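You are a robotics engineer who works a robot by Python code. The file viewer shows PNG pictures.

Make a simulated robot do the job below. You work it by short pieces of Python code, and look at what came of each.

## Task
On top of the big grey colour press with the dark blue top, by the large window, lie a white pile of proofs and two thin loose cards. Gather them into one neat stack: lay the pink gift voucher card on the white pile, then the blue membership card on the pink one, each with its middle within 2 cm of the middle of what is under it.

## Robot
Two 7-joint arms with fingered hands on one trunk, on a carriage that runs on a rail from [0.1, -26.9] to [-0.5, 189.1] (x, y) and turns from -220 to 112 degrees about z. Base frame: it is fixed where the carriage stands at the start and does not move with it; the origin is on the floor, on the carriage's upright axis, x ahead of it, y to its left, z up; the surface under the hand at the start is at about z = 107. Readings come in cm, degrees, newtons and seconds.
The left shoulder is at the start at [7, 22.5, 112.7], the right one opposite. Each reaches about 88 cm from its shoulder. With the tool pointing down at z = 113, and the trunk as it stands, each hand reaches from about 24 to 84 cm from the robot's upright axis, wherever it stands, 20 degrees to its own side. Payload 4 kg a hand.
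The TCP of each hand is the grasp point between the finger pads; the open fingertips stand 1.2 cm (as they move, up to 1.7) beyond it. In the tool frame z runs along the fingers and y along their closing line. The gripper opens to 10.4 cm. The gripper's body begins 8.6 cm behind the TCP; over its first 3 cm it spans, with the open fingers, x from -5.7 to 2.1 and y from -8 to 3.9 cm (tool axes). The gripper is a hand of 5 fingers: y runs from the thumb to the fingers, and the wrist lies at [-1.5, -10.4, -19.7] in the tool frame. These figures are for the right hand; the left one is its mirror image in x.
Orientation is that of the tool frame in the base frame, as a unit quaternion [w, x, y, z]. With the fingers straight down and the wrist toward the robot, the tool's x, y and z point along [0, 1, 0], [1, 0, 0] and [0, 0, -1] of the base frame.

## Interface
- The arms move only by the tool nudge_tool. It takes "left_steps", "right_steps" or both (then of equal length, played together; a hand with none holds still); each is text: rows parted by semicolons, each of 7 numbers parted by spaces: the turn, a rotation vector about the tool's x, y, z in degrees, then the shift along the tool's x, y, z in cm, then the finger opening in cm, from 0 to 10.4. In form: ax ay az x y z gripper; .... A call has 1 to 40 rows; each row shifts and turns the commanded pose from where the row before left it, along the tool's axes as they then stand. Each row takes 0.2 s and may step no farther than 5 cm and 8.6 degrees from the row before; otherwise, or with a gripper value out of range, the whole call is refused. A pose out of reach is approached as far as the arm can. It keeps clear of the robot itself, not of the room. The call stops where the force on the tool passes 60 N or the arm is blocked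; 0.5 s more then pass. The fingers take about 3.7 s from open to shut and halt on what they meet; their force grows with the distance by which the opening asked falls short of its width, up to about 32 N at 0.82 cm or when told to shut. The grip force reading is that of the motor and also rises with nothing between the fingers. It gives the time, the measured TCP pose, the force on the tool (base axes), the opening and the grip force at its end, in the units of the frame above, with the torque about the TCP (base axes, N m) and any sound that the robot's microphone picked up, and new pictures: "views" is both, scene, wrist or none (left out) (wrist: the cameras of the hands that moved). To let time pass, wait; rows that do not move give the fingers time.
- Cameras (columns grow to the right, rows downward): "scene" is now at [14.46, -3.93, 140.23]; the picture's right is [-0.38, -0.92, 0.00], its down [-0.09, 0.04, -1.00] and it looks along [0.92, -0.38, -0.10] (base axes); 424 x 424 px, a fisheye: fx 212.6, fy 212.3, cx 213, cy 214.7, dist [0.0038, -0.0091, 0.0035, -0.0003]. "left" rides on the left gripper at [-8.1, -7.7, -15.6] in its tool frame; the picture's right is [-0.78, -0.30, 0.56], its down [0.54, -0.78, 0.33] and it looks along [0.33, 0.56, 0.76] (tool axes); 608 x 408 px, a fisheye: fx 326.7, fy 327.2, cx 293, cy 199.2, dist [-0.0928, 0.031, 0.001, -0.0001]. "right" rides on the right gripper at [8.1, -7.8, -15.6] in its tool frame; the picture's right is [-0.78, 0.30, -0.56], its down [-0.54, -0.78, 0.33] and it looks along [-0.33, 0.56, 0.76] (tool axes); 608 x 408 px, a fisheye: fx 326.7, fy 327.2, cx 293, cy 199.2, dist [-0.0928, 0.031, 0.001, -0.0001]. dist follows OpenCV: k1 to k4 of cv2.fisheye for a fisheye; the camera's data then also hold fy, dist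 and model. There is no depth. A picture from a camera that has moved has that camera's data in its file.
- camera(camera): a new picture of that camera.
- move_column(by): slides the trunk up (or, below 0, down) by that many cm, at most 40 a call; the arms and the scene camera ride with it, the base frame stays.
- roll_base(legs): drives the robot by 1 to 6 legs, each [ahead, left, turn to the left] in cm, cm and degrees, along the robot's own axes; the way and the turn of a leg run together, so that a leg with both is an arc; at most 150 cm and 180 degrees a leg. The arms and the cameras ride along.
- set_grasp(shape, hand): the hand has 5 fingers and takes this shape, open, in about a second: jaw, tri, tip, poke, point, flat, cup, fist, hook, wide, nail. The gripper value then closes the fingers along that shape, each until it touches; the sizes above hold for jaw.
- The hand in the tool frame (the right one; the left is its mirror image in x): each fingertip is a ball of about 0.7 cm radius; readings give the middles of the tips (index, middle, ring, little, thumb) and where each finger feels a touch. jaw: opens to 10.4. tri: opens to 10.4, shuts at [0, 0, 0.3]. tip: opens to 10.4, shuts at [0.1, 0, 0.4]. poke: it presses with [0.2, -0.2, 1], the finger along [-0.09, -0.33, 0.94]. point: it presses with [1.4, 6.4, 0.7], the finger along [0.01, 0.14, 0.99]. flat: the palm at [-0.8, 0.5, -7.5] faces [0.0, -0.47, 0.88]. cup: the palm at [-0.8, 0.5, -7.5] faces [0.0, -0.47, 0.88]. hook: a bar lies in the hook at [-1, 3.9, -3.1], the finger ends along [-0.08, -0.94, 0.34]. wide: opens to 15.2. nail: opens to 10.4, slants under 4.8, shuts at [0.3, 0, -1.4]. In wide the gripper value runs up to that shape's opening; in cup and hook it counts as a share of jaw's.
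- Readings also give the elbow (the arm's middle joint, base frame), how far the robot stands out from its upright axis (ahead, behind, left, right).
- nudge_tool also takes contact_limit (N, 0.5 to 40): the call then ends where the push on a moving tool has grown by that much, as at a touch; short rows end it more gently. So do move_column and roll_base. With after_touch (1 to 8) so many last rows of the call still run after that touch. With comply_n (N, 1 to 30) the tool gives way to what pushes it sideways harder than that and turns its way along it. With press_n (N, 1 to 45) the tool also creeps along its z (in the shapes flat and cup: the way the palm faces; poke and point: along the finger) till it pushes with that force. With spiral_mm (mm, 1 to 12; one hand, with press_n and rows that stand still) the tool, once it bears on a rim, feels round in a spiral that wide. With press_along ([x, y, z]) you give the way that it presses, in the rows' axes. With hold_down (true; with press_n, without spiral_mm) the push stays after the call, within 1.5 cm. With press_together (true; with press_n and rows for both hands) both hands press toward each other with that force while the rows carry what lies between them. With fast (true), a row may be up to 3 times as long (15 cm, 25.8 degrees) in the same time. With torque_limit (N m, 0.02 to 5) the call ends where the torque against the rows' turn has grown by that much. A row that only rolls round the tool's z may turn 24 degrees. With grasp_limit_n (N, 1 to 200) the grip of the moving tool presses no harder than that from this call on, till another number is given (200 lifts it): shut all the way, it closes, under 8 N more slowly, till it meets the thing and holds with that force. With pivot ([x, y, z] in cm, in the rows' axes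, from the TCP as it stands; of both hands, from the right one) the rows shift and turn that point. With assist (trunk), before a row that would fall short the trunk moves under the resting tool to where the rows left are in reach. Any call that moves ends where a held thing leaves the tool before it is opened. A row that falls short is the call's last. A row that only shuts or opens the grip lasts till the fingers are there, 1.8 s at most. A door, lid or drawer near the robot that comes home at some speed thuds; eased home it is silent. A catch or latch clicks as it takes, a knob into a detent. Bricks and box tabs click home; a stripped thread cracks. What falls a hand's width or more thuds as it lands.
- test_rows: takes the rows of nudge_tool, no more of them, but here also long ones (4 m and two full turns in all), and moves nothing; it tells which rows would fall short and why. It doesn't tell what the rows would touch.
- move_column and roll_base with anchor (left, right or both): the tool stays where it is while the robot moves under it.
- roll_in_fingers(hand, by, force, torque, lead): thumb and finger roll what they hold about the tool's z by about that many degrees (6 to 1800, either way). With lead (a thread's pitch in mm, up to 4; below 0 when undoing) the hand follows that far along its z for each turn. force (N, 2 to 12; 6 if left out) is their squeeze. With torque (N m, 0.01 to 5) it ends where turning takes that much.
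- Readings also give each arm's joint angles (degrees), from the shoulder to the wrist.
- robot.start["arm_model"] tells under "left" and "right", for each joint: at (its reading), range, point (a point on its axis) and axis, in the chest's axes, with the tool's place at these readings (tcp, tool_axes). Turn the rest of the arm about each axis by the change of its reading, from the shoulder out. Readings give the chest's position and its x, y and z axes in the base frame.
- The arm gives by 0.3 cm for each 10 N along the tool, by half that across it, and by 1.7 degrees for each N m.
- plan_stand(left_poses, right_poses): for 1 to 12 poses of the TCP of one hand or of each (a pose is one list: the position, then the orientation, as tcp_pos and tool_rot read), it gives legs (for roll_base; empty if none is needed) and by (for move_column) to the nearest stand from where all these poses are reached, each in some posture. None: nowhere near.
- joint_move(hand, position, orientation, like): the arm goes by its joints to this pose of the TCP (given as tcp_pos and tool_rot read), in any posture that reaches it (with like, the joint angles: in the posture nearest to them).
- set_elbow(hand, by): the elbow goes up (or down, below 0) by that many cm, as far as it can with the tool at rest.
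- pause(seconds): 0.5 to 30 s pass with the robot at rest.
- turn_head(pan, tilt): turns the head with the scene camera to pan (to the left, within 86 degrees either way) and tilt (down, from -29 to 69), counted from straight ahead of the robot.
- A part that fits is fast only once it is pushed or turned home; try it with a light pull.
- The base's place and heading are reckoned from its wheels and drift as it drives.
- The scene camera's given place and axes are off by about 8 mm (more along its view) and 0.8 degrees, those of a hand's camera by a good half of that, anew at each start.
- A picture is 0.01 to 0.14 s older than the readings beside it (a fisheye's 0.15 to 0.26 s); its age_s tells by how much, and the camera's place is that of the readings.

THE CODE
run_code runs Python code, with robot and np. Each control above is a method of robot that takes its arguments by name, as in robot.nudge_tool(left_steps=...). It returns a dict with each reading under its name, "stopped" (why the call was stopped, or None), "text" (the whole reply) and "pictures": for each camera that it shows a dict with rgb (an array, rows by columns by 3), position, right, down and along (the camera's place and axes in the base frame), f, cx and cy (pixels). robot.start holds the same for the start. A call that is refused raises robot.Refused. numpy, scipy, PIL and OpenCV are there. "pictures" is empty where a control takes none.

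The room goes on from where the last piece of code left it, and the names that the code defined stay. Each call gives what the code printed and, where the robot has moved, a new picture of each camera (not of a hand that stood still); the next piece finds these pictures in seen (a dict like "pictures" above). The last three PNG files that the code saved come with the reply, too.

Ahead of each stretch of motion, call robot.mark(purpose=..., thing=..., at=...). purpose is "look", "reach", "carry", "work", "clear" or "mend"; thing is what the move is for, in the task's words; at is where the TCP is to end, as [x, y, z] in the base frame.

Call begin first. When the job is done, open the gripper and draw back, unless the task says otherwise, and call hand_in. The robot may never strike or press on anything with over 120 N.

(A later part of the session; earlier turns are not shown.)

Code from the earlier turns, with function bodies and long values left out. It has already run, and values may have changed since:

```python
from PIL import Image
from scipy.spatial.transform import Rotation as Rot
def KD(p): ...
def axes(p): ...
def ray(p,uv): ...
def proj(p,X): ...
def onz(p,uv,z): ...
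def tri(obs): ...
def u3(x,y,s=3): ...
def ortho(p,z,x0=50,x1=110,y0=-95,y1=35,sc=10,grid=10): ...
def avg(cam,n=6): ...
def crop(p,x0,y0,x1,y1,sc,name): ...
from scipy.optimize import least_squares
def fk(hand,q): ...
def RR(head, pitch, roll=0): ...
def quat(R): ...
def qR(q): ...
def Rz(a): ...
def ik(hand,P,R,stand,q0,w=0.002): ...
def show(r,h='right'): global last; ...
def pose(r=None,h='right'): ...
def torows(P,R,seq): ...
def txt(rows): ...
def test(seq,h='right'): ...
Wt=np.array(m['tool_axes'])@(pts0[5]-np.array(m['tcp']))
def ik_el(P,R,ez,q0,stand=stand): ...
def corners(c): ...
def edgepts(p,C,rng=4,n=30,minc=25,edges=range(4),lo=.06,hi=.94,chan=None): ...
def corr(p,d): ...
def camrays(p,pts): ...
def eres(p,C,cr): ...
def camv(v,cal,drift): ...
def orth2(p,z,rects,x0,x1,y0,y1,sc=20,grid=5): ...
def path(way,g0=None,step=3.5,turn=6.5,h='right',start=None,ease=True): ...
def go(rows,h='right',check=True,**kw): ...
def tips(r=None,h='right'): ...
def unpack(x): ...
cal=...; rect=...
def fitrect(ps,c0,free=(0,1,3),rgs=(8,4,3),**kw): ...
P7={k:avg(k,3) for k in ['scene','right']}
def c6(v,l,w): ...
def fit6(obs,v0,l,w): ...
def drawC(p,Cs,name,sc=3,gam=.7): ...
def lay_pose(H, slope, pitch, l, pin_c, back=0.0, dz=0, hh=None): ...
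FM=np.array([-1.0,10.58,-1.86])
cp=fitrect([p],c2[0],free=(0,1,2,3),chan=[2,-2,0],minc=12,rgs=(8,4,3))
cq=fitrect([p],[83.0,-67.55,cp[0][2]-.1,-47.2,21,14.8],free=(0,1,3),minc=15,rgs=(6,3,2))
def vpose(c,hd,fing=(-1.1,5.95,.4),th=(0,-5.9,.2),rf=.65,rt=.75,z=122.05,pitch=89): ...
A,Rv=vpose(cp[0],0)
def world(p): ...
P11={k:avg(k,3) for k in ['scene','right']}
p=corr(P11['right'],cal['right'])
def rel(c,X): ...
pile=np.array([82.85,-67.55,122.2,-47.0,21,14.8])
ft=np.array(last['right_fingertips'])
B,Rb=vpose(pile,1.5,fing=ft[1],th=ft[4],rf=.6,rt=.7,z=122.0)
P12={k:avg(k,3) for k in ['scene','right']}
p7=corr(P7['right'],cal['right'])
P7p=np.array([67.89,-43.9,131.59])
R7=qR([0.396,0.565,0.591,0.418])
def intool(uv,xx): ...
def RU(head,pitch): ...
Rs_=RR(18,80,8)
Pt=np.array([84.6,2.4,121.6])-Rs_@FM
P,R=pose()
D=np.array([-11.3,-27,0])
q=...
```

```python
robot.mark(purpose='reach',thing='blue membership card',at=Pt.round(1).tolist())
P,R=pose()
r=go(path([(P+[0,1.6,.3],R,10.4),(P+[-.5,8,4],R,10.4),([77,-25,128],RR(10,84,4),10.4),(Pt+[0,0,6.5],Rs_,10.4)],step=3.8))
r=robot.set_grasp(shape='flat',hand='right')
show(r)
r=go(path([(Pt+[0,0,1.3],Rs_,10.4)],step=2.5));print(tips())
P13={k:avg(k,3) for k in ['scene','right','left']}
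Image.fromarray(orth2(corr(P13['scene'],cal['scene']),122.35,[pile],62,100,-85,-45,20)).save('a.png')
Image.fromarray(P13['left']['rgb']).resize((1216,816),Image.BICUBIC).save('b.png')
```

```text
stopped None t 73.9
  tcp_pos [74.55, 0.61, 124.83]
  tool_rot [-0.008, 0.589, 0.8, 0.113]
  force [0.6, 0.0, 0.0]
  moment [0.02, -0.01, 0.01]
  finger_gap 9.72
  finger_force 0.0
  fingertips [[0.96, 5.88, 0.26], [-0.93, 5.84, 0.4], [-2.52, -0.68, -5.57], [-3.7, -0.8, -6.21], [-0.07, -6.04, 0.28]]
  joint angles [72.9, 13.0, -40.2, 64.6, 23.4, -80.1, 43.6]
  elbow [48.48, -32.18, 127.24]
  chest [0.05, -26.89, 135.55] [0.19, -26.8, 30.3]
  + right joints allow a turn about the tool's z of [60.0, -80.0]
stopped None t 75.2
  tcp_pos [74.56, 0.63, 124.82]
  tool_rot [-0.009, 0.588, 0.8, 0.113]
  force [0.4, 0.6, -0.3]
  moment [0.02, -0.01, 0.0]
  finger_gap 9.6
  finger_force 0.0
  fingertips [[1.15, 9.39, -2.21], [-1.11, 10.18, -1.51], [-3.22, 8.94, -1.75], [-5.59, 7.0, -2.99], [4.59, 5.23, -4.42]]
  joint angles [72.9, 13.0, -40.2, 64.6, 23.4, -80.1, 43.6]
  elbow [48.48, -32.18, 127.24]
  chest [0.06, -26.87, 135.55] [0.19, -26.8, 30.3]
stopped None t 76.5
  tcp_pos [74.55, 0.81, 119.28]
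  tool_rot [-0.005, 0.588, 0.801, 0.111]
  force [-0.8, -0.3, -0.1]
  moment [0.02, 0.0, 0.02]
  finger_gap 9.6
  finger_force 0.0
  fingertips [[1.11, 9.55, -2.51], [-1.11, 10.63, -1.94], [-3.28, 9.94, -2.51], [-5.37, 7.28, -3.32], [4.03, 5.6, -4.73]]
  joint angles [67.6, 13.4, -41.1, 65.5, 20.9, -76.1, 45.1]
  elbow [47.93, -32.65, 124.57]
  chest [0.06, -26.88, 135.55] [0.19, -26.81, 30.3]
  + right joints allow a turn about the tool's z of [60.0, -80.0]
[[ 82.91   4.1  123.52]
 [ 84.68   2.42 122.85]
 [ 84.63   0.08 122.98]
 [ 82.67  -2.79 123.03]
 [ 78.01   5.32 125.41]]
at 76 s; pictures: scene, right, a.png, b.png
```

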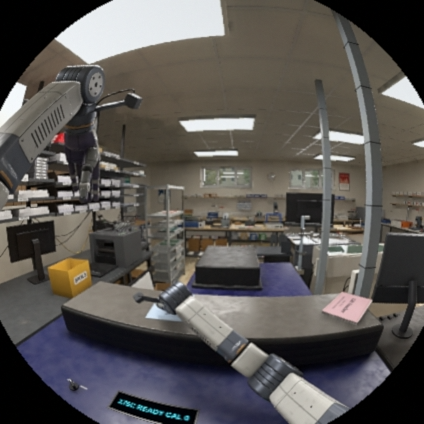

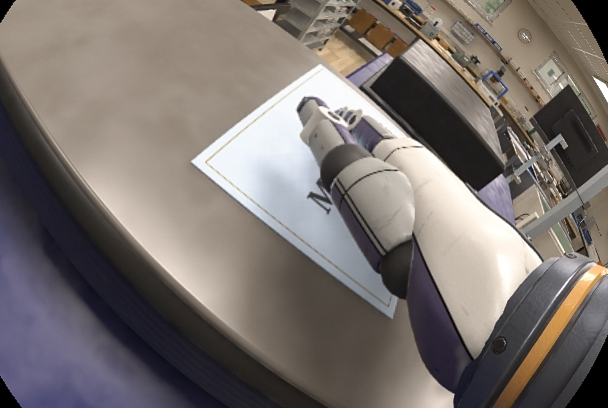

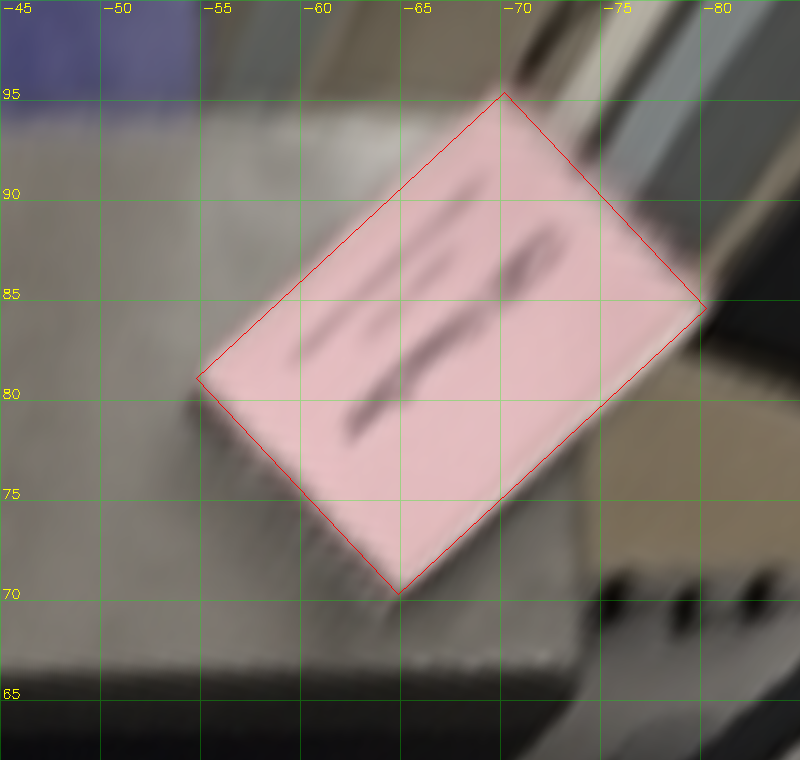

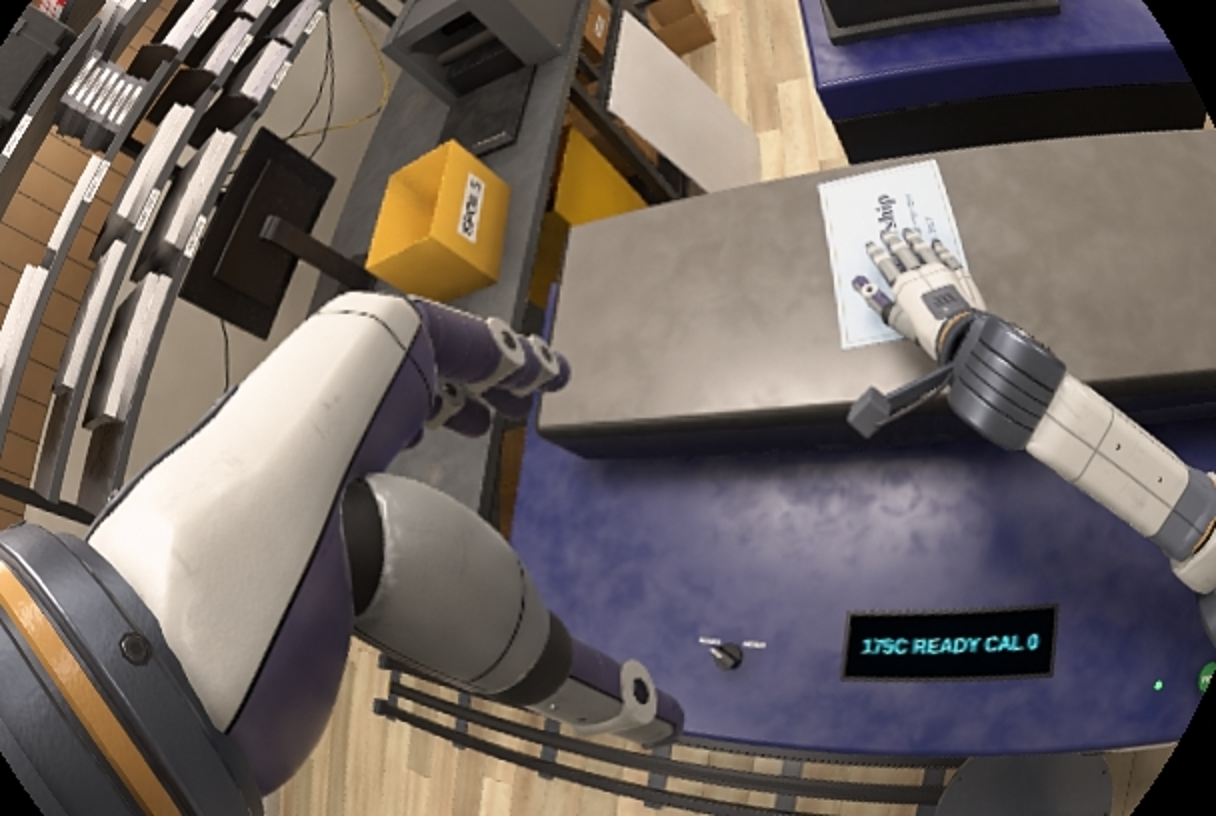

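```python
p=corr(P13['right'],cal['right']);cb=fitrect([p],rect['blue'],free=(0,1,2,3),chan=[-1,0,2],minc=15,rgs=(12,6,3));print(cb)
P,R=pose()
r=go(torows(P,R,[(P+[0,0,-d],R,10.4) for d in (.5,.95,1.25,1.45,1.6,1.75,1.9,2.05)]),contact_limit=2.8);print(tips())
```

```text
(array([ 84.34,   2.08, 121.19,   4.74,  21.  ,  14.8 ]), 85, 0.18)
stopped stopped in row 8 (right hand): the force on the tool changed by as much as was asked; the commanded pose now lies on the row's line, as far along as the tool got t 78.5
  tcp_pos [74.64, 0.85, 117.83]
  tool_rot [-0.002, 0.588, 0.801, 0.112]
  force [0.6, -0.5, 2.7]
  moment [0.03, -0.21, 0.01]
  finger_gap 9.6
  finger_force 0.1
  fingertips [[1.11, 9.55, -2.51], [-1.01, 10.61, -2.0], [-3.35, 9.73, -2.39], [-5.51, 7.33, -3.33], [4.03, 5.6, -4.73]]
  joint angles [66.0, 13.5, -41.3, 65.8, 19.9, -74.6, 45.6]
  elbow [47.6, -33.01, 123.53]
  chest [0.02, -26.87, 135.55] [0.19, -26.8, 30.3]
  + right_touch [None, [-1.06, 10.54, -1.4], [-3.31, 9.74, -1.91], None, None]
  + right joints allow a turn about the tool's z of [60.0, -80.0]
  + stopped in row 8 (right hand) the force on the tool changed by as much as was asked; the commanded pose now lies on the row's line, as far along as the tool got
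[[ 82.98   4.14 122.12]
 [ 84.69   2.54 121.52]
 [ 84.54   0.02 121.43]
 [ 82.82  -2.87 121.63]
 [ 78.07   5.37 123.98]]
at 79 s; pictures: scene, right
```

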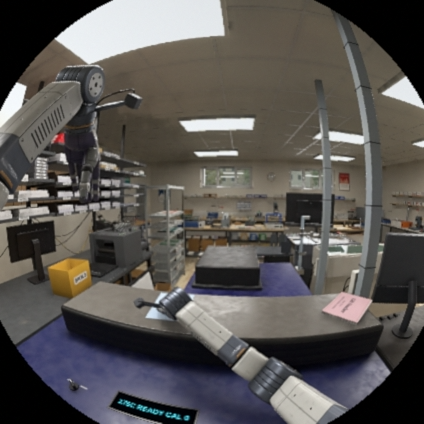

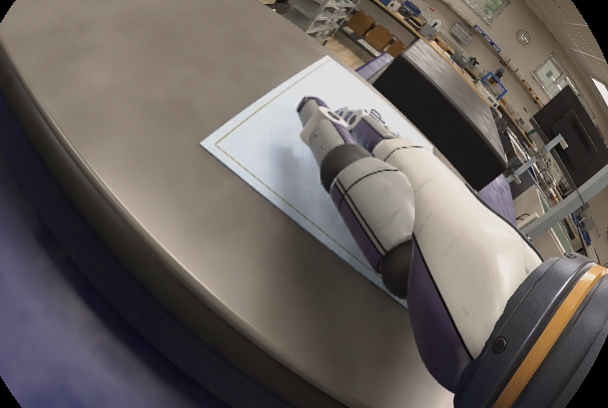

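```python
P,R=pose();T=P+[-11.7,-27,0]
robot.mark(purpose='work',thing='blue membership card',at=T.round(1).tolist())
r=go(path([(T,R,10.4)],step=1.4),press_n=3.5,press_along=(R.T@[0,0,-1]).round(3).tolist());print(tips())
P14={k:avg(k,3) for k in ['scene','right','left']}
p=corr(P14['right'],cal['right']);c0=cb[0]+[-11.7,-27,0,0,0,0];cb2=fitrect([p],c0,free=(0,1,2,3),chan=[-1,0,2],minc=15,rgs=(14,6,3));print(cb2)
Image.fromarray(np.hstack([orth2(corr(P14[k],cal[k]),121.15,[cb2[0]],58,90,-40,-10,18) for k in P14])).save('a.png')
```

```text
stopped None t 83.7
  tcp_pos [62.72, -26.19, 117.8]
  tool_rot [-0.001, 0.588, 0.801, 0.114]
  force [-0.7, 0.5, 4.4]
  moment [-0.03, -0.39, 0.11]
  finger_gap 9.6
  finger_force 0.0
  fingertips [[1.11, 9.55, -2.51], [-1.09, 10.61, -2.07], [-3.28, 9.93, -2.51], [-5.51, 7.33, -3.33], [4.03, 5.6, -4.73]]
  joint angles [30.1, 53.8, -16.5, 124.2, 37.7, -86.2, 50.6]
  elbow [41.16, -60.19, 118.77]
  chest [-0.0, -26.84, 135.55] [0.19, -26.8, 30.3]
  + right_touch [None, [-1.1, 10.53, -1.55], [-3.32, 9.77, -1.83], None, None]
  + right joints allow a turn about the tool's z of [110.0, -220.0]
[[ 71.04 -22.91 122.13]
 [ 72.78 -24.6  121.59]
 [ 72.75 -26.93 121.6 ]
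 [ 70.88 -29.92 121.63]
 [ 66.12 -21.68 123.97]]
(array([ 72.84, -24.43, 121.15,   6.03,  21.  ,  14.8 ]), 92, 0.14)
at 84 s; pictures: scene, right, a.png
```

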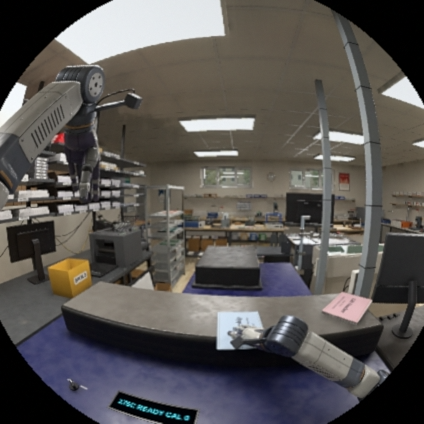

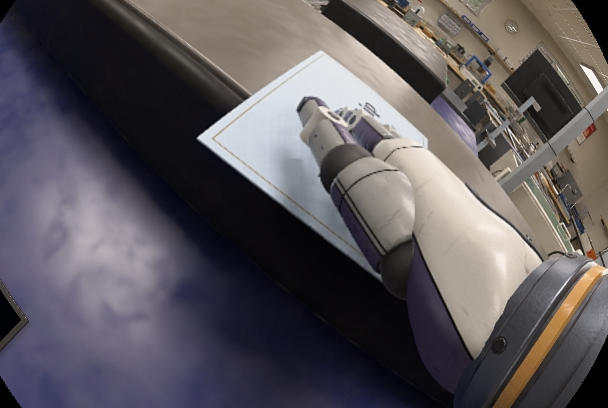

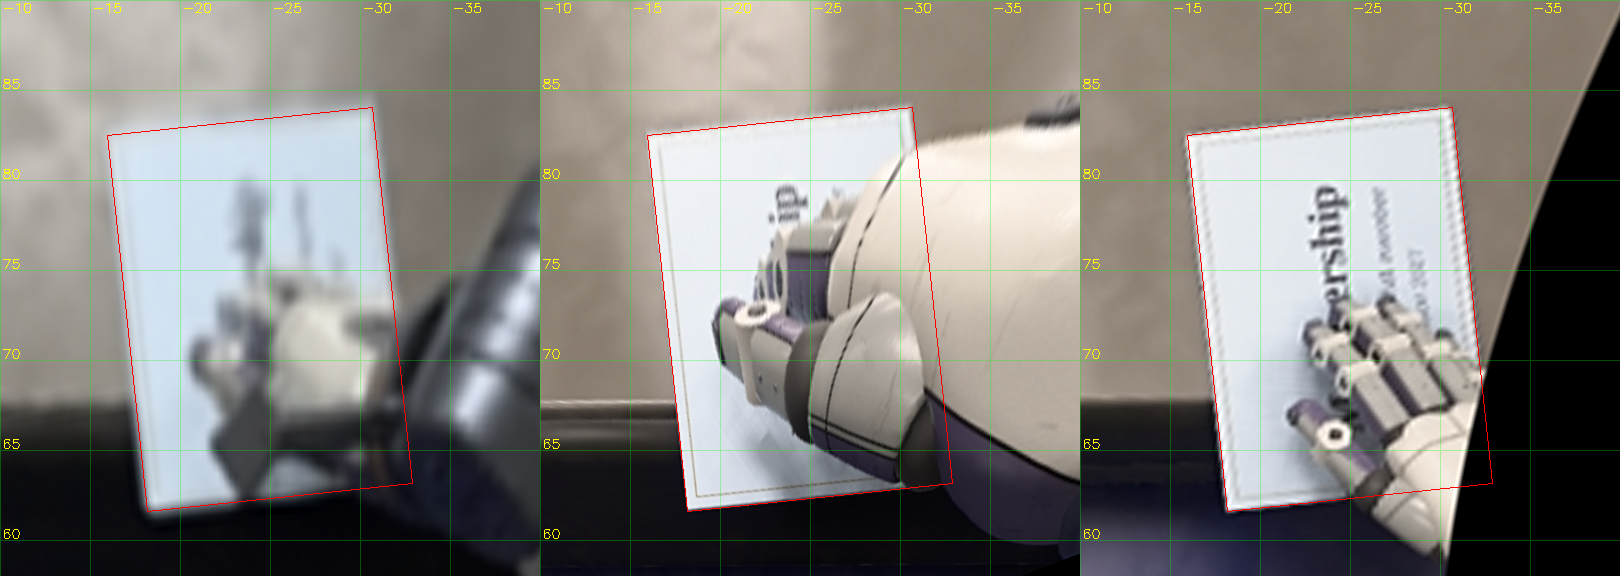

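```python
print('ring knuckle',intool((372,228),-2.0),intool((361,232),-2.5))
c=cb2[0];u=Rz(c[3])@[1,0,0]
Rg=RU(c[3],9);Pg=np.array([c[0],c[1],0])+u*(-10.5+2.4);Pg[2]=121.4;print(Pg)
P,R=pose();Pl=P+[-.5,0,7.2]
ax=np.array([0,.6,.8])
def rollway(Pl,R):
    way=[];Rend=RU(c[3],9);Rfull=R@Rot.from_rotvec(ax*np.pi).as_matrix();dR=Rot.from_matrix(Rend@Rfull.T).as_rotvec()
    for t,PP in [(.25,[61.5,-25,126]),(.5,[60.3,-25,125.3]),(.75,[59.8,-25.6,123]),(.93,[60.5,-25.7,121.6])]:
        way.append((np.array(PP,float),Rot.from_rotvec(dR*t).as_matrix()@R@Rot.from_rotvec(ax*np.pi*t).as_matrix(),max(4.5,10.4-12*t)))
    return way+[(Pg-2.6*u,Rend,4.2),(Pg,Rend,3.5)]
way=rollway(Pl,R)
for PP,RRr,g in way:
    pts=np.array([[.9,g/2+.8,.4],[-.9,g/2+.8,.4],[0,-g/2-.8,.3],[8.1,-7.8,-15.6],[-4,1,-4],Wt])@RRr.T+PP;print(pts.round(1).tolist())
test([(Pl,R,10.4)]+way+[([66,-26,126],RU(5,9),0),([73,-45,126],RU(-22,9),0),([77,-61,127],RU(-47,9),0),([77.3,-61.6,125],RU(-47,30),0),([73,-57,125],RU(-47,40),0)])
```

```text
ring knuckle [-2.    2.21 -4.06] [-2.5   2.71 -2.56]
[ 64.79 -25.28 121.4 ]
[[66.1, -25.6, 125.9], [65.5, -26.9, 124.9], [57.3, -23.4, 126.0], [54.3, -25.2, 143.8], [60.7, -30.6, 126.8], [48.4, -33.9, 141.8]]
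[[62.9, -26.6, 124.3], [61.6, -26.8, 123.0], [58.7, -22.8, 126.6], [54.8, -30.6, 142.8], [56.4, -29.0, 124.0], [44.8, -32.9, 139.4]]
[[61.0, -27.6, 120.8], [59.9, -26.4, 119.9], [59.7, -23.8, 125.5], [51.7, -35.4, 137.4], [54.3, -25.8, 121.3], [42.3, -30.3, 136.1]]
[[60.8, -27.0, 118.7], [60.3, -25.3, 118.4], [61.1, -25.1, 124.5], [48.7, -35.9, 132.9], [55.5, -23.1, 120.7], [42.5, -27.3, 134.8]]
[[62.2, -26.5, 118.5], [62.0, -24.7, 118.5], [62.9, -25.5, 124.2], [48.9, -35.1, 131.5], [57.7, -22.0, 121.0], [44.3, -25.9, 134.8]]
[[64.9, -26.2, 118.8], [64.7, -24.4, 118.8], [65.5, -25.2, 123.9], [51.5, -34.8, 131.5], [60.3, -21.7, 121.0], [46.9, -25.7, 134.8]]
right hand would fall short: row 4, 5, 6, 7, 10, 11, 12 (row 4: joint 6, 7 at its end (1 is at the shoulder); short by 0.5 cm and 12.0 degrees; another posture of the arm reaches the last pose; with assist the robot looks for a place from which the rows are in reach)
at 84 s; pictures: scene
```

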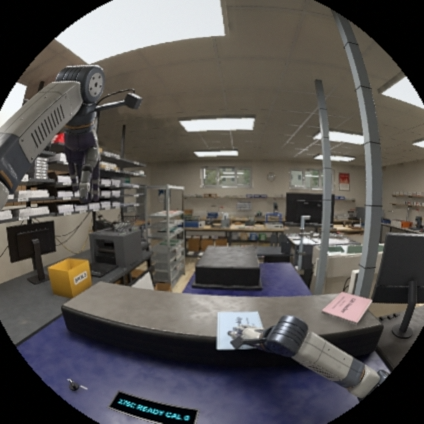

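```python
def rollway(R):
    way=[];Rend=RU(c[3],9);Rfull=R@Rot.from_rotvec(ax*np.pi).as_matrix();dR=Rot.from_matrix(Rend@Rfull.T).as_rotvec()
    for t,PP in [(.25,[61.5,-27,126]),(.5,[60.3,-27,125.3]),(.75,[59.8,-26.5,123]),(.93,[60.5,-25.8,121.6])]:
        way.append((np.array(PP,float),Rot.from_rotvec(dR*t).as_matrix()@R@Rot.from_rotvec(-ax*np.pi*t).as_matrix(),max(4.5,10.4-12*t)))
    return way+[(Pg-2.6*u,Rend,4.2),(Pg,Rend,3.5)]
way=rollway(R)
for PP,RRr,g in way:
    pts=np.array([[.9,g/2+.8,.4],[-.9,g/2+.8,.4],[0,-g/2-.8,.3],[8.1,-7.8,-15.6],[-4,1,-4],Wt])@RRr.T+PP;print(pts.round(1).tolist())
rest=[([66,-26,126],RU(5,9),0),([73,-45,126],RU(-22,9),0),([77,-61,127],RU(-47,9),0),([77.3,-61.6,125],RU(-47,30),0),([73,-57,125],RU(-47,35),0)]
test([(Pl,R,10.4)]+way+rest)
```

```text
[[64.0, -23.1, 125.5], [65.2, -24.2, 126.3], [58.7, -30.5, 125.5], [45.3, -24.2, 136.0], [63.4, -27.7, 131.4], [48.5, -30.9, 143.8]]
[[60.7, -24.5, 123.3], [61.9, -24.3, 124.6], [59.8, -29.9, 126.2], [42.2, -28.1, 131.7], [60.6, -24.0, 130.2], [45.4, -27.8, 142.0]]
[[59.6, -25.5, 120.0], [60.3, -24.1, 120.9], [60.3, -28.4, 125.4], [42.9, -33.0, 129.5], [57.6, -21.8, 125.4], [43.0, -26.1, 137.8]]
[[60.4, -26.2, 118.4], [60.4, -24.4, 118.7], [61.3, -26.3, 124.5], [46.1, -34.9, 130.4], [56.5, -21.6, 121.9], [42.8, -25.8, 135.3]]
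[[62.2, -26.5, 118.5], [62.0, -24.7, 118.5], [62.9, -25.5, 124.2], [48.9, -35.1, 131.5], [57.7, -22.0, 121.0], [44.3, -25.9, 134.8]]
[[64.9, -26.2, 118.8], [64.7, -24.4, 118.8], [65.5, -25.2, 123.9], [51.5, -34.8, 131.5], [60.3, -21.7, 121.0], [46.9, -25.7, 134.8]]
every row is in reach
at 84 s; pictures: scene
```

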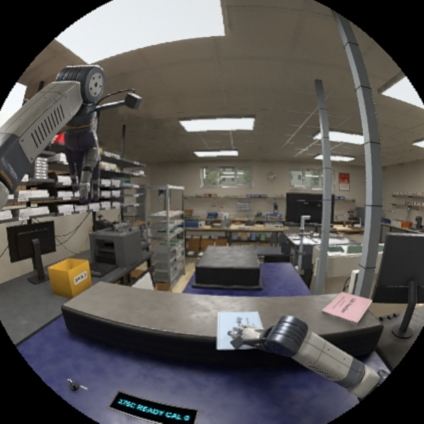

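```python
robot.mark(purpose='reach',thing='blue membership card',at=Pg.round(1).tolist())
r=go(path([(P+[0,0,1.5],R,10.4),(Pl,R,10.4)],step=2.8))
r=robot.set_grasp(shape='tri',hand='right');show(r)
way=rollway(pose()[1])
for i,d in ((1,1.0),(2,1.3),(3,1.0)): way[i][0][0]-=d
way[4]=(Pg-3.8*u,Rg,4.2)
rows=path(way[:5],g0=10.4,step=2,turn=7.5);print(len(rows))
r=go(rows);print(tips())
P15={k:avg(k,2) for k in ['right']}
p=corr(P15['right'],cal['right']);cb3=fitrect([p],cb2[0],free=(0,1,2,3),chan=[-1,0,2],minc=15,rgs=(14,6,3));print(cb3)
Image.fromarray(orth2(p,cb3[0][2],[cb3[0]],56,90,-40,-10,25)).save('a.png')
```

```text
stopped None t 85.2
  tcp_pos [62.32, -26.2, 124.88]
  tool_rot [-0.004, 0.589, 0.801, 0.109]
  force [0.1, -0.9, -0.2]
  moment [0.03, 0.02, 0.01]
  finger_gap 9.6
  finger_force 0.0
  fingertips [[1.11, 9.55, -2.51], [-1.11, 10.64, -1.83], [-3.3, 9.72, -2.36], [-5.54, 7.42, -3.3], [4.03, 5.6, -4.73]]
  joint angles [43.1, 52.4, -16.5, 123.3, 44.7, -97.2, 49.2]
  elbow [44.75, -57.63, 121.53]
  chest [0.05, -26.87, 135.55] [0.19, -26.8, 30.3]
  + right joints allow a turn about the tool's z of [110.0, -220.0]
stopped None t 86.1
  tcp_pos [62.31, -26.18, 124.84]
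  tool_rot [-0.004, 0.589, 0.801, 0.109]
  force [-0.2, 0.5, -0.1]
  moment [0.0, 0.04, -0.01]
  finger_gap 9.8
  finger_force 0.0
  fingertips [[0.93, 6.01, 0.17], [-0.89, 6.26, 0.35], [-2.49, -0.82, -5.02], [-3.86, -0.88, -5.65], [0.73, -5.42, 0.2]]
  joint angles [43.0, 52.4, -16.5, 123.3, 44.7, -97.1, 49.2]
  elbow [44.75, -57.63, 121.53]
  chest [0.05, -26.88, 135.55] [0.19, -26.8, 30.3]
26
stopped None t 91.9
  tcp_pos [61.05, -25.73, 121.41]
  tool_rot [-0.484, 0.563, -0.509, 0.436]
  force [-0.3, 0.0, 0.1]
  moment [0.02, 0.01, -0.01]
  finger_gap 4.14
  finger_force 0.0
  fingertips [[0.94, 2.73, 0.42], [-0.94, 2.79, 0.42], [-2.49, -0.69, -5.63], [-3.57, -0.83, -6.13], [0.01, -3.0, 0.28]]
  joint angles [71.5, 57.9, -70.8, 131.6, 40.1, -100.5, -91.9]
  elbow [47.6, -57.36, 129.77]
  chest [0.06, -26.87, 135.55] [0.19, -26.81, 30.3]
  + right joints allow a turn about the tool's z of [330.0, -90.0]
[[ 61.15 -26.66 118.65]
 [ 60.95 -24.79 118.59]
 [ 55.36 -23.81 122.95]
 [ 54.78 -22.79 123.17]
 [ 61.78 -25.67 124.33]]
(array([ 73.41, -24.68, 121.13,   6.2 ,  21.  ,  14.8 ]), 102, 0.41)
at 92 s; pictures: scene, right, a.png
```

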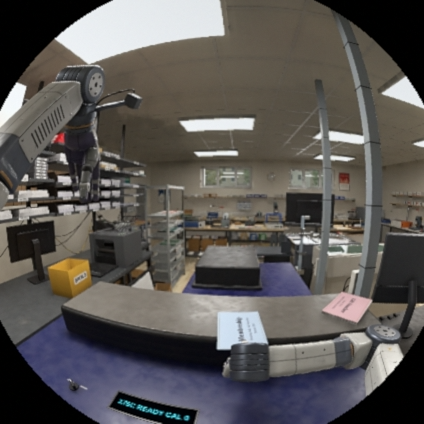

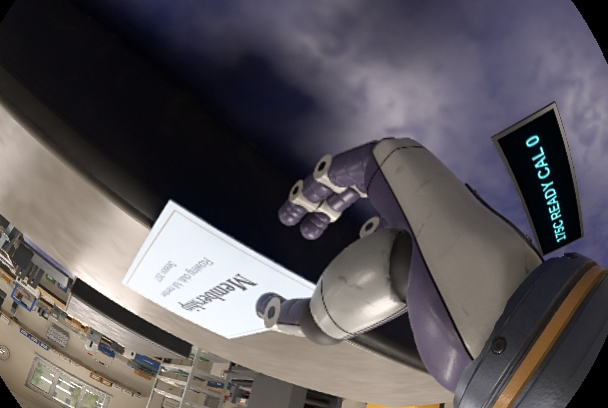

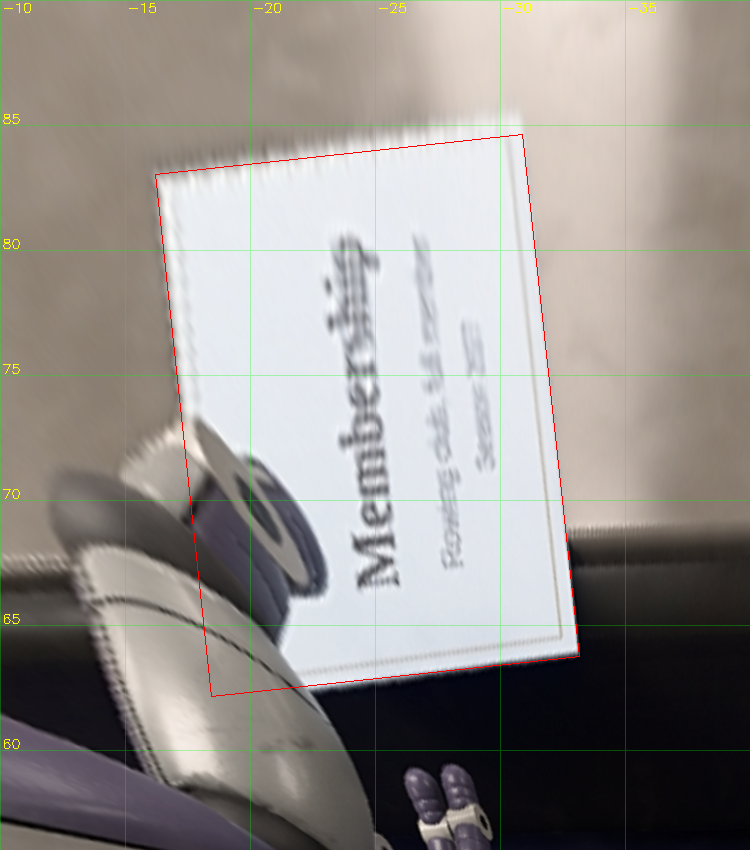

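```python
Pg=np.array([65.0,-25.4,121.35])
r=go(path([(Pg,Rg,3.2)],g0=4.2,step=1.0),contact_limit=4)
if not r['stopped']:
    r=go([[0,0,0,0,0,0,g] for g in (2.5,1.9,1.3,0,0)],check=False,grasp_limit_n=8,views='wrist');print(tips())
    P16=dict(r['pictures'])
```

```text
stopped None t 94.0
  tcp_pos [64.97, -25.46, 121.37]
  tool_rot [-0.485, 0.564, -0.509, 0.434]
  force [-0.3, 0.0, 0.1]
  moment [-0.02, 0.01, 0.04]
  finger_gap 3.04
  finger_force 0.1
  fingertips [[0.92, 2.32, 0.44], [-0.88, 2.32, 0.39], [-2.49, -0.69, -5.63], [-3.57, -0.83, -6.13], [-0.01, -2.36, 0.29]]
  joint angles [71.8, 58.3, -70.3, 124.8, 40.1, -95.0, -97.0]
  elbow [47.68, -57.33, 130.1]
  chest [0.06, -26.87, 135.55] [0.19, -26.8, 30.3]
  + right joints allow a turn about the tool's z of [300.0, -90.0]
stopped None t 97.6
  tcp_pos [64.93, -25.46, 121.37]
  tool_rot [-0.485, 0.565, -0.508, 0.433]
  force [0.0, 0.6, -1.1]
  moment [-0.02, -0.04, 0.0]
  finger_gap 0.0
  finger_force 7.7
  fingertips [[0.88, 0.62, 0.42], [-0.9, 0.59, 0.44], [-2.49, -0.75, -6.01], [-3.57, -0.8, -6.67], [-0.05, -0.57, 0.14]]
  joint angles [71.8, 58.3, -70.3, 124.8, 40.1, -95.0, -97.0]
  elbow [47.53, -57.62, 130.03]
  chest [0.05, -26.87, 135.55] [0.19, -26.8, 30.3]
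  + left_mean force [0.12, 0.06, 0.0]
  + right_mean force [-0.14, -0.02, 0.02]
  + right_touch [[0.95, 0.1, 0.41], [-0.81, 0.11, 0.28], None, None, [0.03, 0.03, 0.33]]
  + right joints allow a turn about the tool's z of [300.0, -90.0]
[[ 65.34 -26.3  120.69]
 [ 65.17 -24.53 120.72]
 [ 58.87 -23.62 123.05]
 [ 58.11 -22.62 123.2 ]
 [ 65.15 -25.39 121.91]]
at 98 s; pictures: scene, right
```

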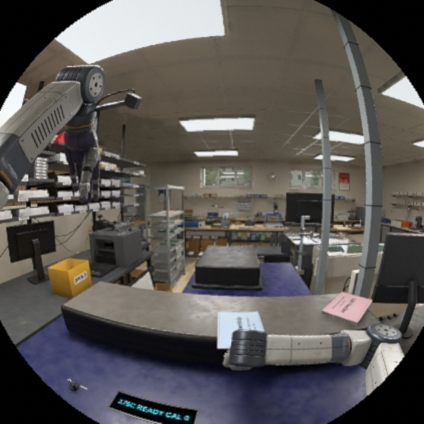

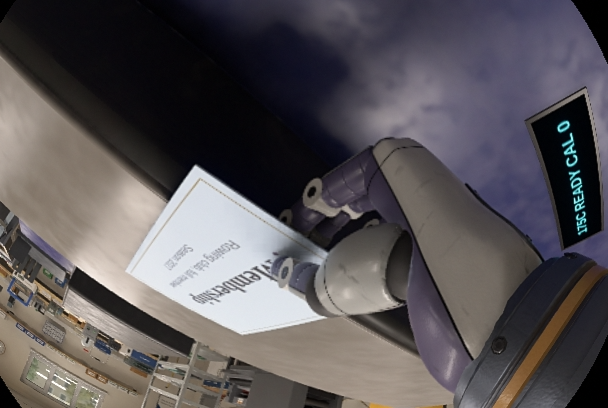

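```python
def fit6e(p,v0,l=21,w=14.8,rgs=(8,4,3),**kw):
    v=np.array(v0,float)
    for rg in rgs:
        cr=camrays(p,edgepts(p,c6(v,l,w),rng=rg,**kw))
        o=least_squares(lambda v:eres(p,c6(v,l,w),cr),v,loss='cauchy',f_scale=.7);v=o.x
    return v,len(o.fun),round(float(np.median(abs(o.fun))),2)
pin_t=np.array([0,.07,.33])
def inhand(v,r=None):
    P,R=pose(r);Rc=Rot.from_euler('ZYX',v[3:6],degrees=True).as_matrix()
    return Rc.T@(P+R@pin_t-v[:3])
r16=last
robot.mark(purpose='carry',thing='blue membership card',at=[77.1,-61.4,125])
P,R=pose()
r=go(path([(P+[0,0,5.4],Rg,0)],step=1.8),views='wrist');P17=dict(r['pictures']);r17=r
```

```text
stopped None t 99.0
  tcp_pos [65.09, -25.24, 126.8]
  tool_rot [-0.477, 0.567, -0.511, 0.436]
  force [-0.6, 0.4, -1.3]
  moment [0.04, 0.04, 0.0]
  finger_gap 0.0
  finger_force 8.3
  fingertips [[0.82, 0.61, 0.37], [-0.91, 0.65, 0.31], [-2.44, -0.53, -6.56], [-3.7, -0.45, -6.94], [0.0, -0.71, 0.32]]
  joint angles [77.8, 56.8, -66.4, 123.6, 47.3, -101.0, -100.5]
  elbow [48.15, -56.45, 132.44]
  chest [0.06, -26.85, 135.55] [0.19, -26.8, 30.3]
  + right_touch [[0.82, 0.13, 0.53], [-0.9, 0.06, 0.53], None, None, [0.0, -0.11, 0.2]]
  + right joints allow a turn about the tool's z of [300.0, -90.0]
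at 99 s; pictures: scene, right
```

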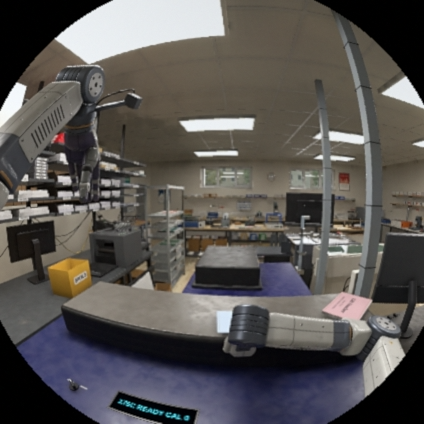

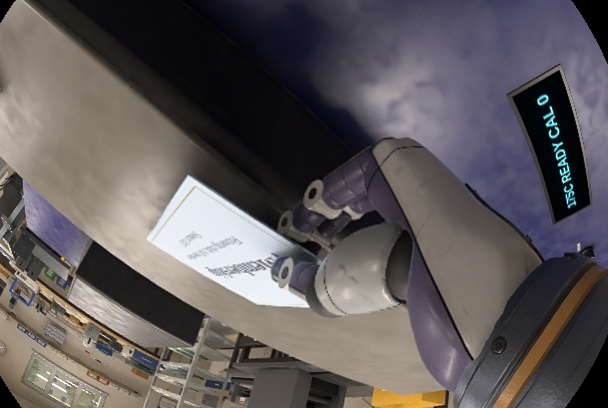

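```python
p16=corr(P16['right'],cal['right']);p17=corr(seen['right'],cal['right'])
v16,e=fit6([(p16,1,(196,165)),(p16,2,(125,270)),(p16,3,(241,335))],[73,-24.6,121.2,6,0,0],21,14.8);o16=fit6e(p16,v16,rgs=(4,3),chan=[-1,0,2],minc=15);print(v16,o16,inhand(o16[0],r16))
v17,e=fit6([(p17,1,(188,176)),(p17,2,(147,238)),(p17,3,(256,304))],[73,-24.6,124,6,16,0],21,14.8);o17=fit6e(p17,v17,rgs=(4,3),chan=[-1,0,2],minc=15);print(v17,o17,inhand(o17[0],r17));print(c6(o17[0],21,14.8))
drawC(p17,[c6(o17[0],21,14.8)],'a.png',gam=1)
```

```text
[ 73.25 -24.81 121.4    5.5    1.29   0.44] (array([ 73.02, -24.87, 121.47,   5.74,   1.26,  -0.44]), 102, 0.08) [-7.79  0.23 -0.39]
[ 73.39 -24.77 124.65   6.36  15.52   0.91] (array([ 72.75, -24.89, 124.98,   6.39,  15.31,  -0.19]), 100, 0.17) [-7.53  0.5  -0.3 ]
[[ 61.86 -18.66 127.72]
 [ 63.52 -33.37 127.77]
 [ 83.65 -31.11 122.23]
 [ 81.99 -16.41 122.18]]
at 99 s; pictures: a.png
```

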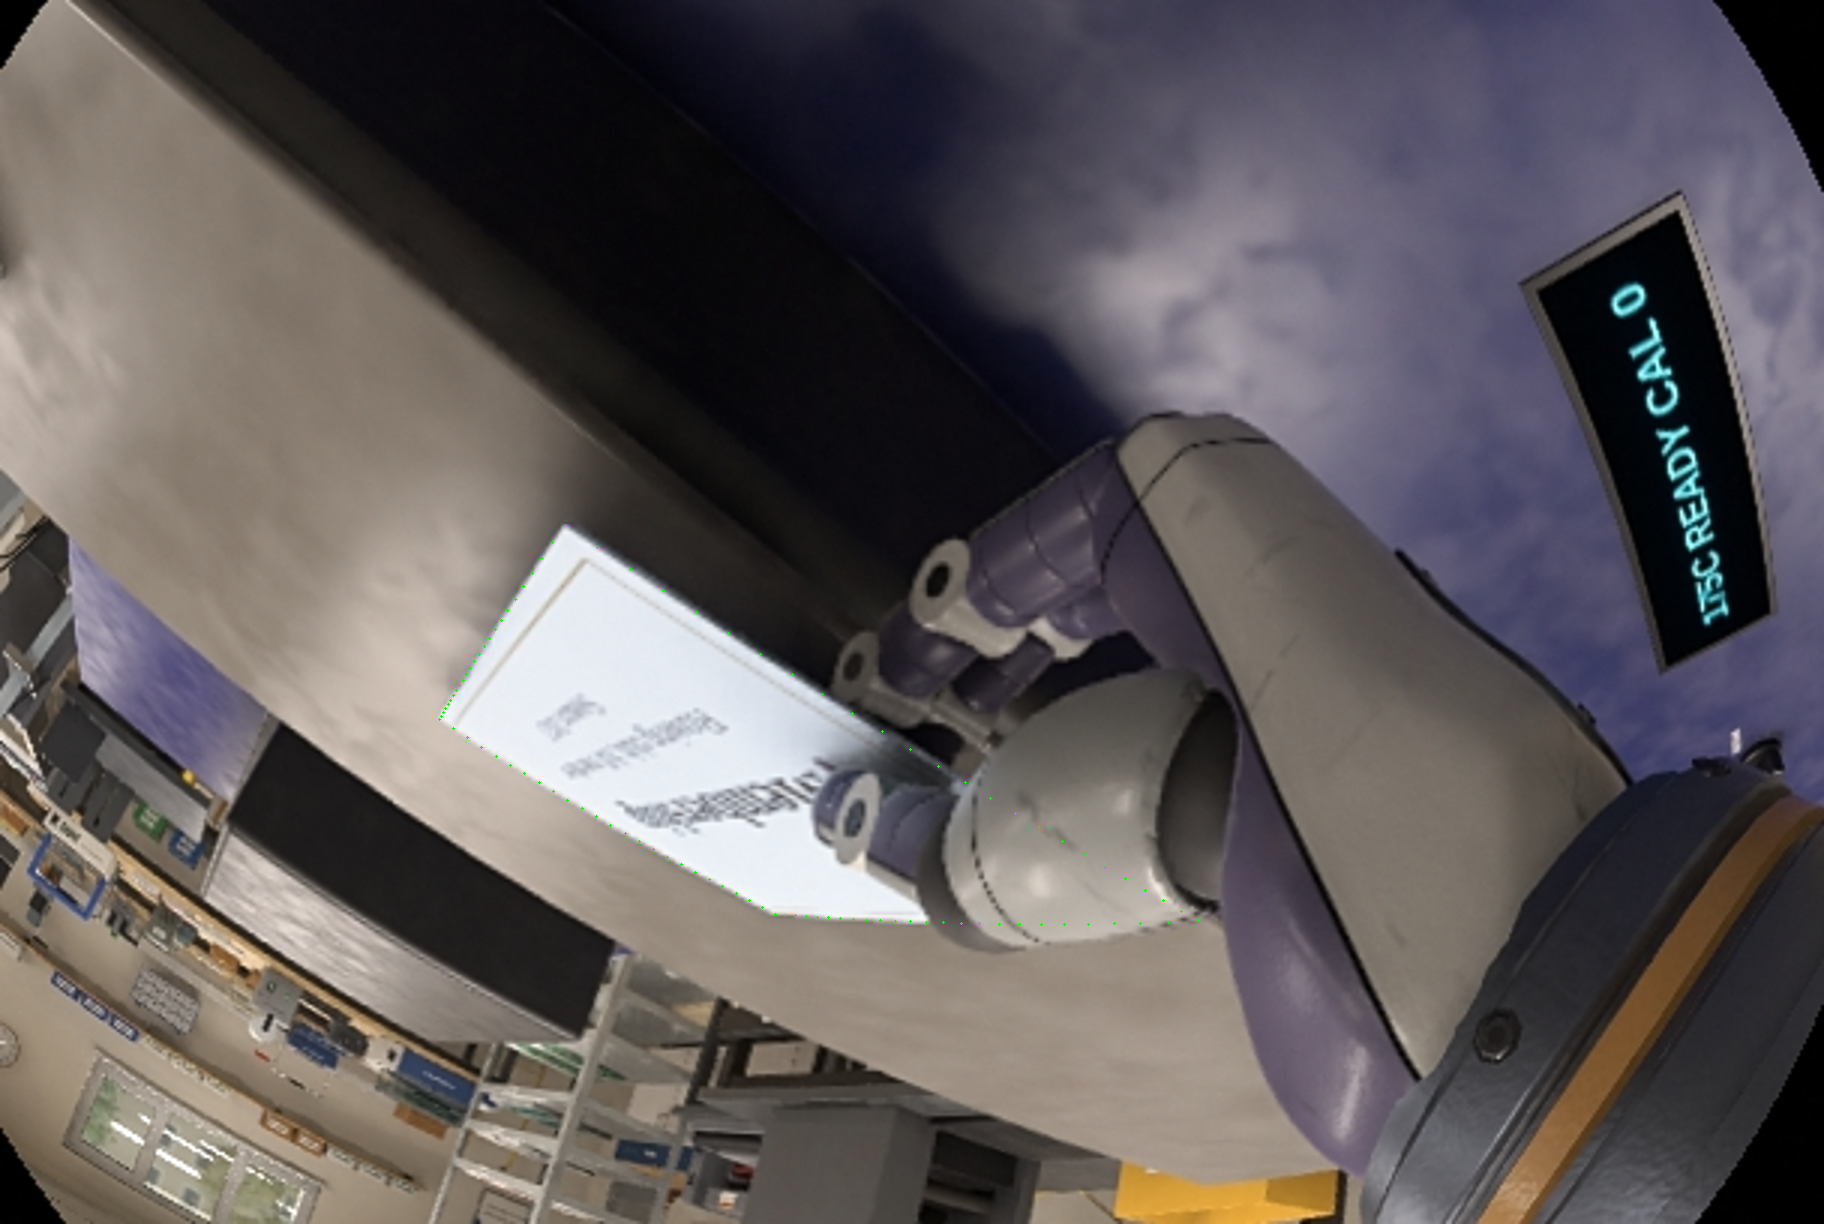

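```python
test([([70,-39,128],RU(-14,-4),0),([76.5,-60.8,128.5],RU(-47,-4),0),([77.3,-61.6,125],RU(-47,30),0),([73,-57,125],RU(-47,35),0)])
r=go(path([([66.5,-29,127.7],RU(1,1),0),([70,-39,128],RU(-14,-4),0)],step=2.5,turn=4),views='wrist',check=False);P18=dict(r['pictures']);r18=r
```

```text
every row is in reach
stopped None t 101.3
  tcp_pos [69.98, -39.06, 128.02]
  tool_rot [-0.454, 0.418, -0.537, 0.575]
  force [-1.0, -0.4, 0.5]
  moment [0.02, 0.01, 0.01]
  finger_gap 0.0
  finger_force 8.0
  fingertips [[0.82, 0.61, 0.37], [-0.91, 0.65, 0.31], [-2.44, -0.53, -6.56], [-3.7, -0.45, -6.94], [0.0, -0.71, 0.32]]
  joint angles [72.8, 71.3, -67.7, 124.0, 30.8, -98.6, -93.5]
  elbow [44.1, -63.9, 132.66]
  chest [0.06, -26.87, 135.55] [0.19, -26.8, 30.3]
  + right_touch [[0.82, 0.17, 0.52], [-0.86, 0.01, 0.43], None, None, [0.04, -0.14, 0.22]]
  + right joints allow a turn about the tool's z of [360.0, -30.0]
at 101 s; pictures: scene, right
```

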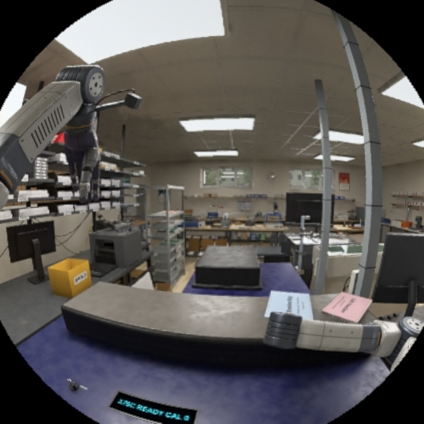

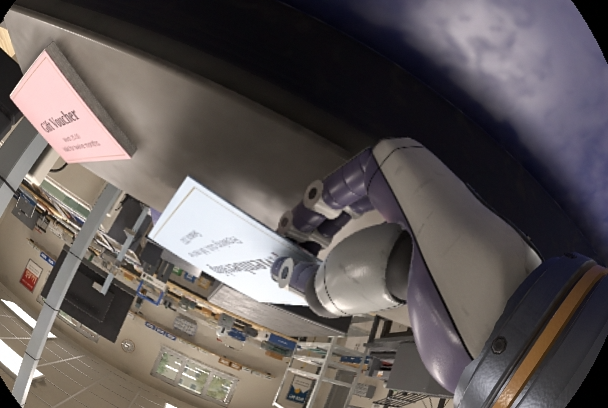

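```python
p18=corr(seen['right'],cal['right'])
v18,e=fit6([(p18,1,(188,176)),(p18,2,(148,237)),(p18,3,(256,303))],[77,-41,127,-14,2,0],21,14.8);o18=fit6e(p18,v18,rgs=(4,3),chan=[-1,0,2],minc=15);print(o18,inhand(o18[0],r18))
ck=fitrect([p18],[83,-67.4,122.35,-46,21,14.8],free=(0,1,2,3),chan=[2,-2,0],minc=12,rgs=(8,4,3));print(ck)
print(fit6e(p18,[*ck[0][:4],0,0],rgs=(3,),chan=[2,-2,0],minc=12))
print('scene',fitrect([corr(P13['scene'],cal['scene'])],[83,-67.4,122.35,-46,21,14.8],chan=[2,-2,0],minc=12))
drawC(p18,[c6(o18[0],21,14.8),corners(ck[0])],'a.png',gam=1)
```

```text
(array([ 77.75, -41.22, 127.85, -13.12,   2.74,   0.38]), 97, 0.11) [-7.72  0.33 -0.25]
(array([ 82.74, -67.86, 122.5 , -46.99,  21.  ,  14.8 ]), 120, 0.19)
(array([ 82.81, -67.92, 122.51, -47.09,  -0.3 ,  -0.26]), 120, 0.09)
scene (array([ 82.96, -67.47, 122.35, -46.54,  21.  ,  14.8 ]), 120, 0.19)
at 101 s; pictures: a.png
```

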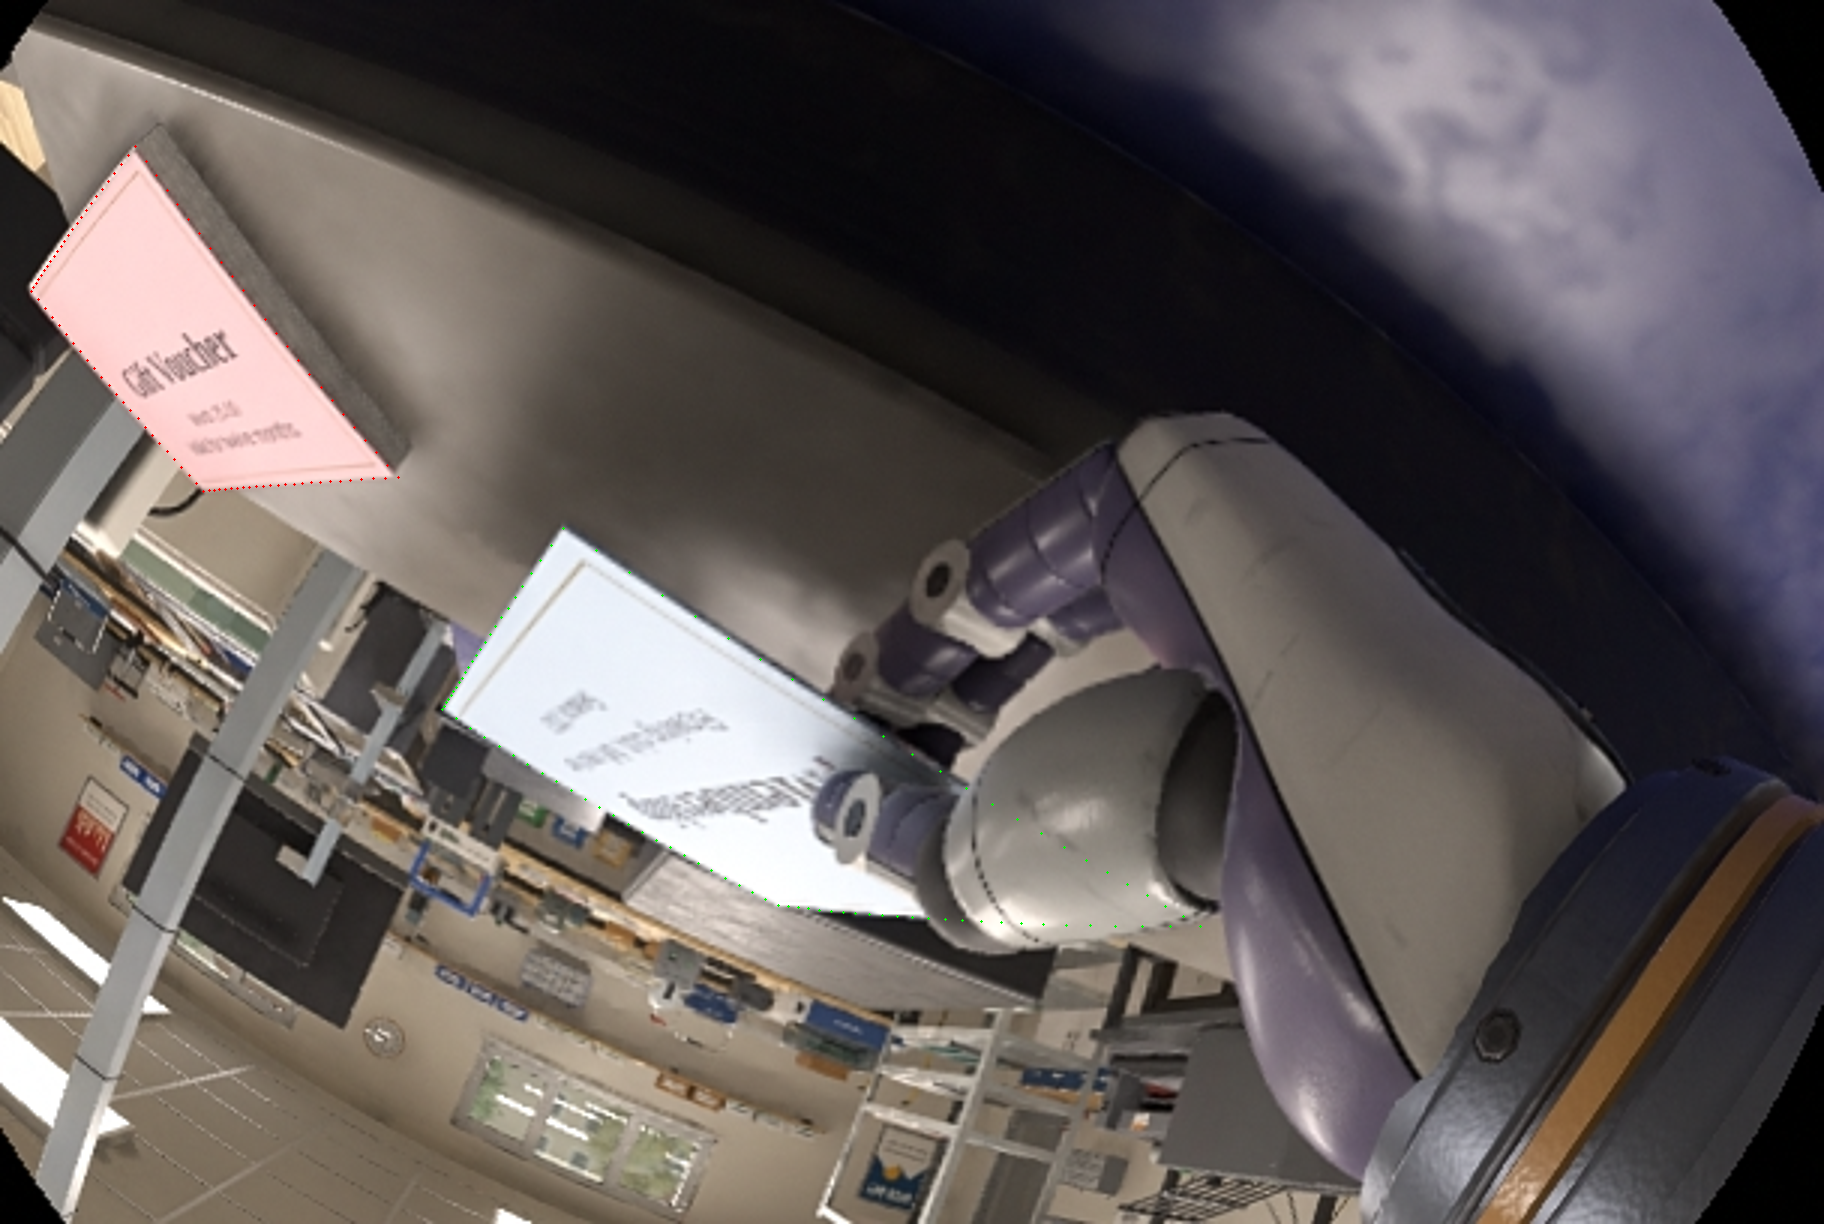

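```python
print('open DIP',intool(u3(930,511),1.35),'PIP',intool(u3(986,487),1.6))
tc=np.array([82.85,-67.7,122.35]);TH=-46.9;U=Rz(TH)@[1,0,0];V=Rz(TH)@[0,1,0];HH=TH-0.8
def SH(s_,h_,lat=0.3): return tc+U*(s_-10.5)+V*lat+[0,0,h_]
def held(th,h_,back=.3):
    R=RU(HH,th);s_=21-back-np.sqrt(18.2**2-h_**2);return SH(s_,h_)-R@pin_t,R,0
def opened(th,g,s_,h_):
    R=RU(HH,th);return SH(s_,h_)-R@np.array([0,g/2+.7,.4]),R,g
carry=[(SH(-5,5.9,1)+[0,0,0],RU(-34,-4),0),(SH(2.0,5.7),RU(HH+1,-2),0),held(9,4.4),held(28,2.8)]
for th in (40,45,50,55):
    test(carry+[opened(th,10.4,1.0,1.4),opened(th,10.4,-2.5,.8),opened(th,10.4,-6,4)])
```

```text
open DIP [ 1.35  5.73 -0.83] PIP [ 1.6   4.78 -3.38]
every row is in reach
every row is in reach
every row is in reach
every row is in reach
at 101 s; pictures: scene
```

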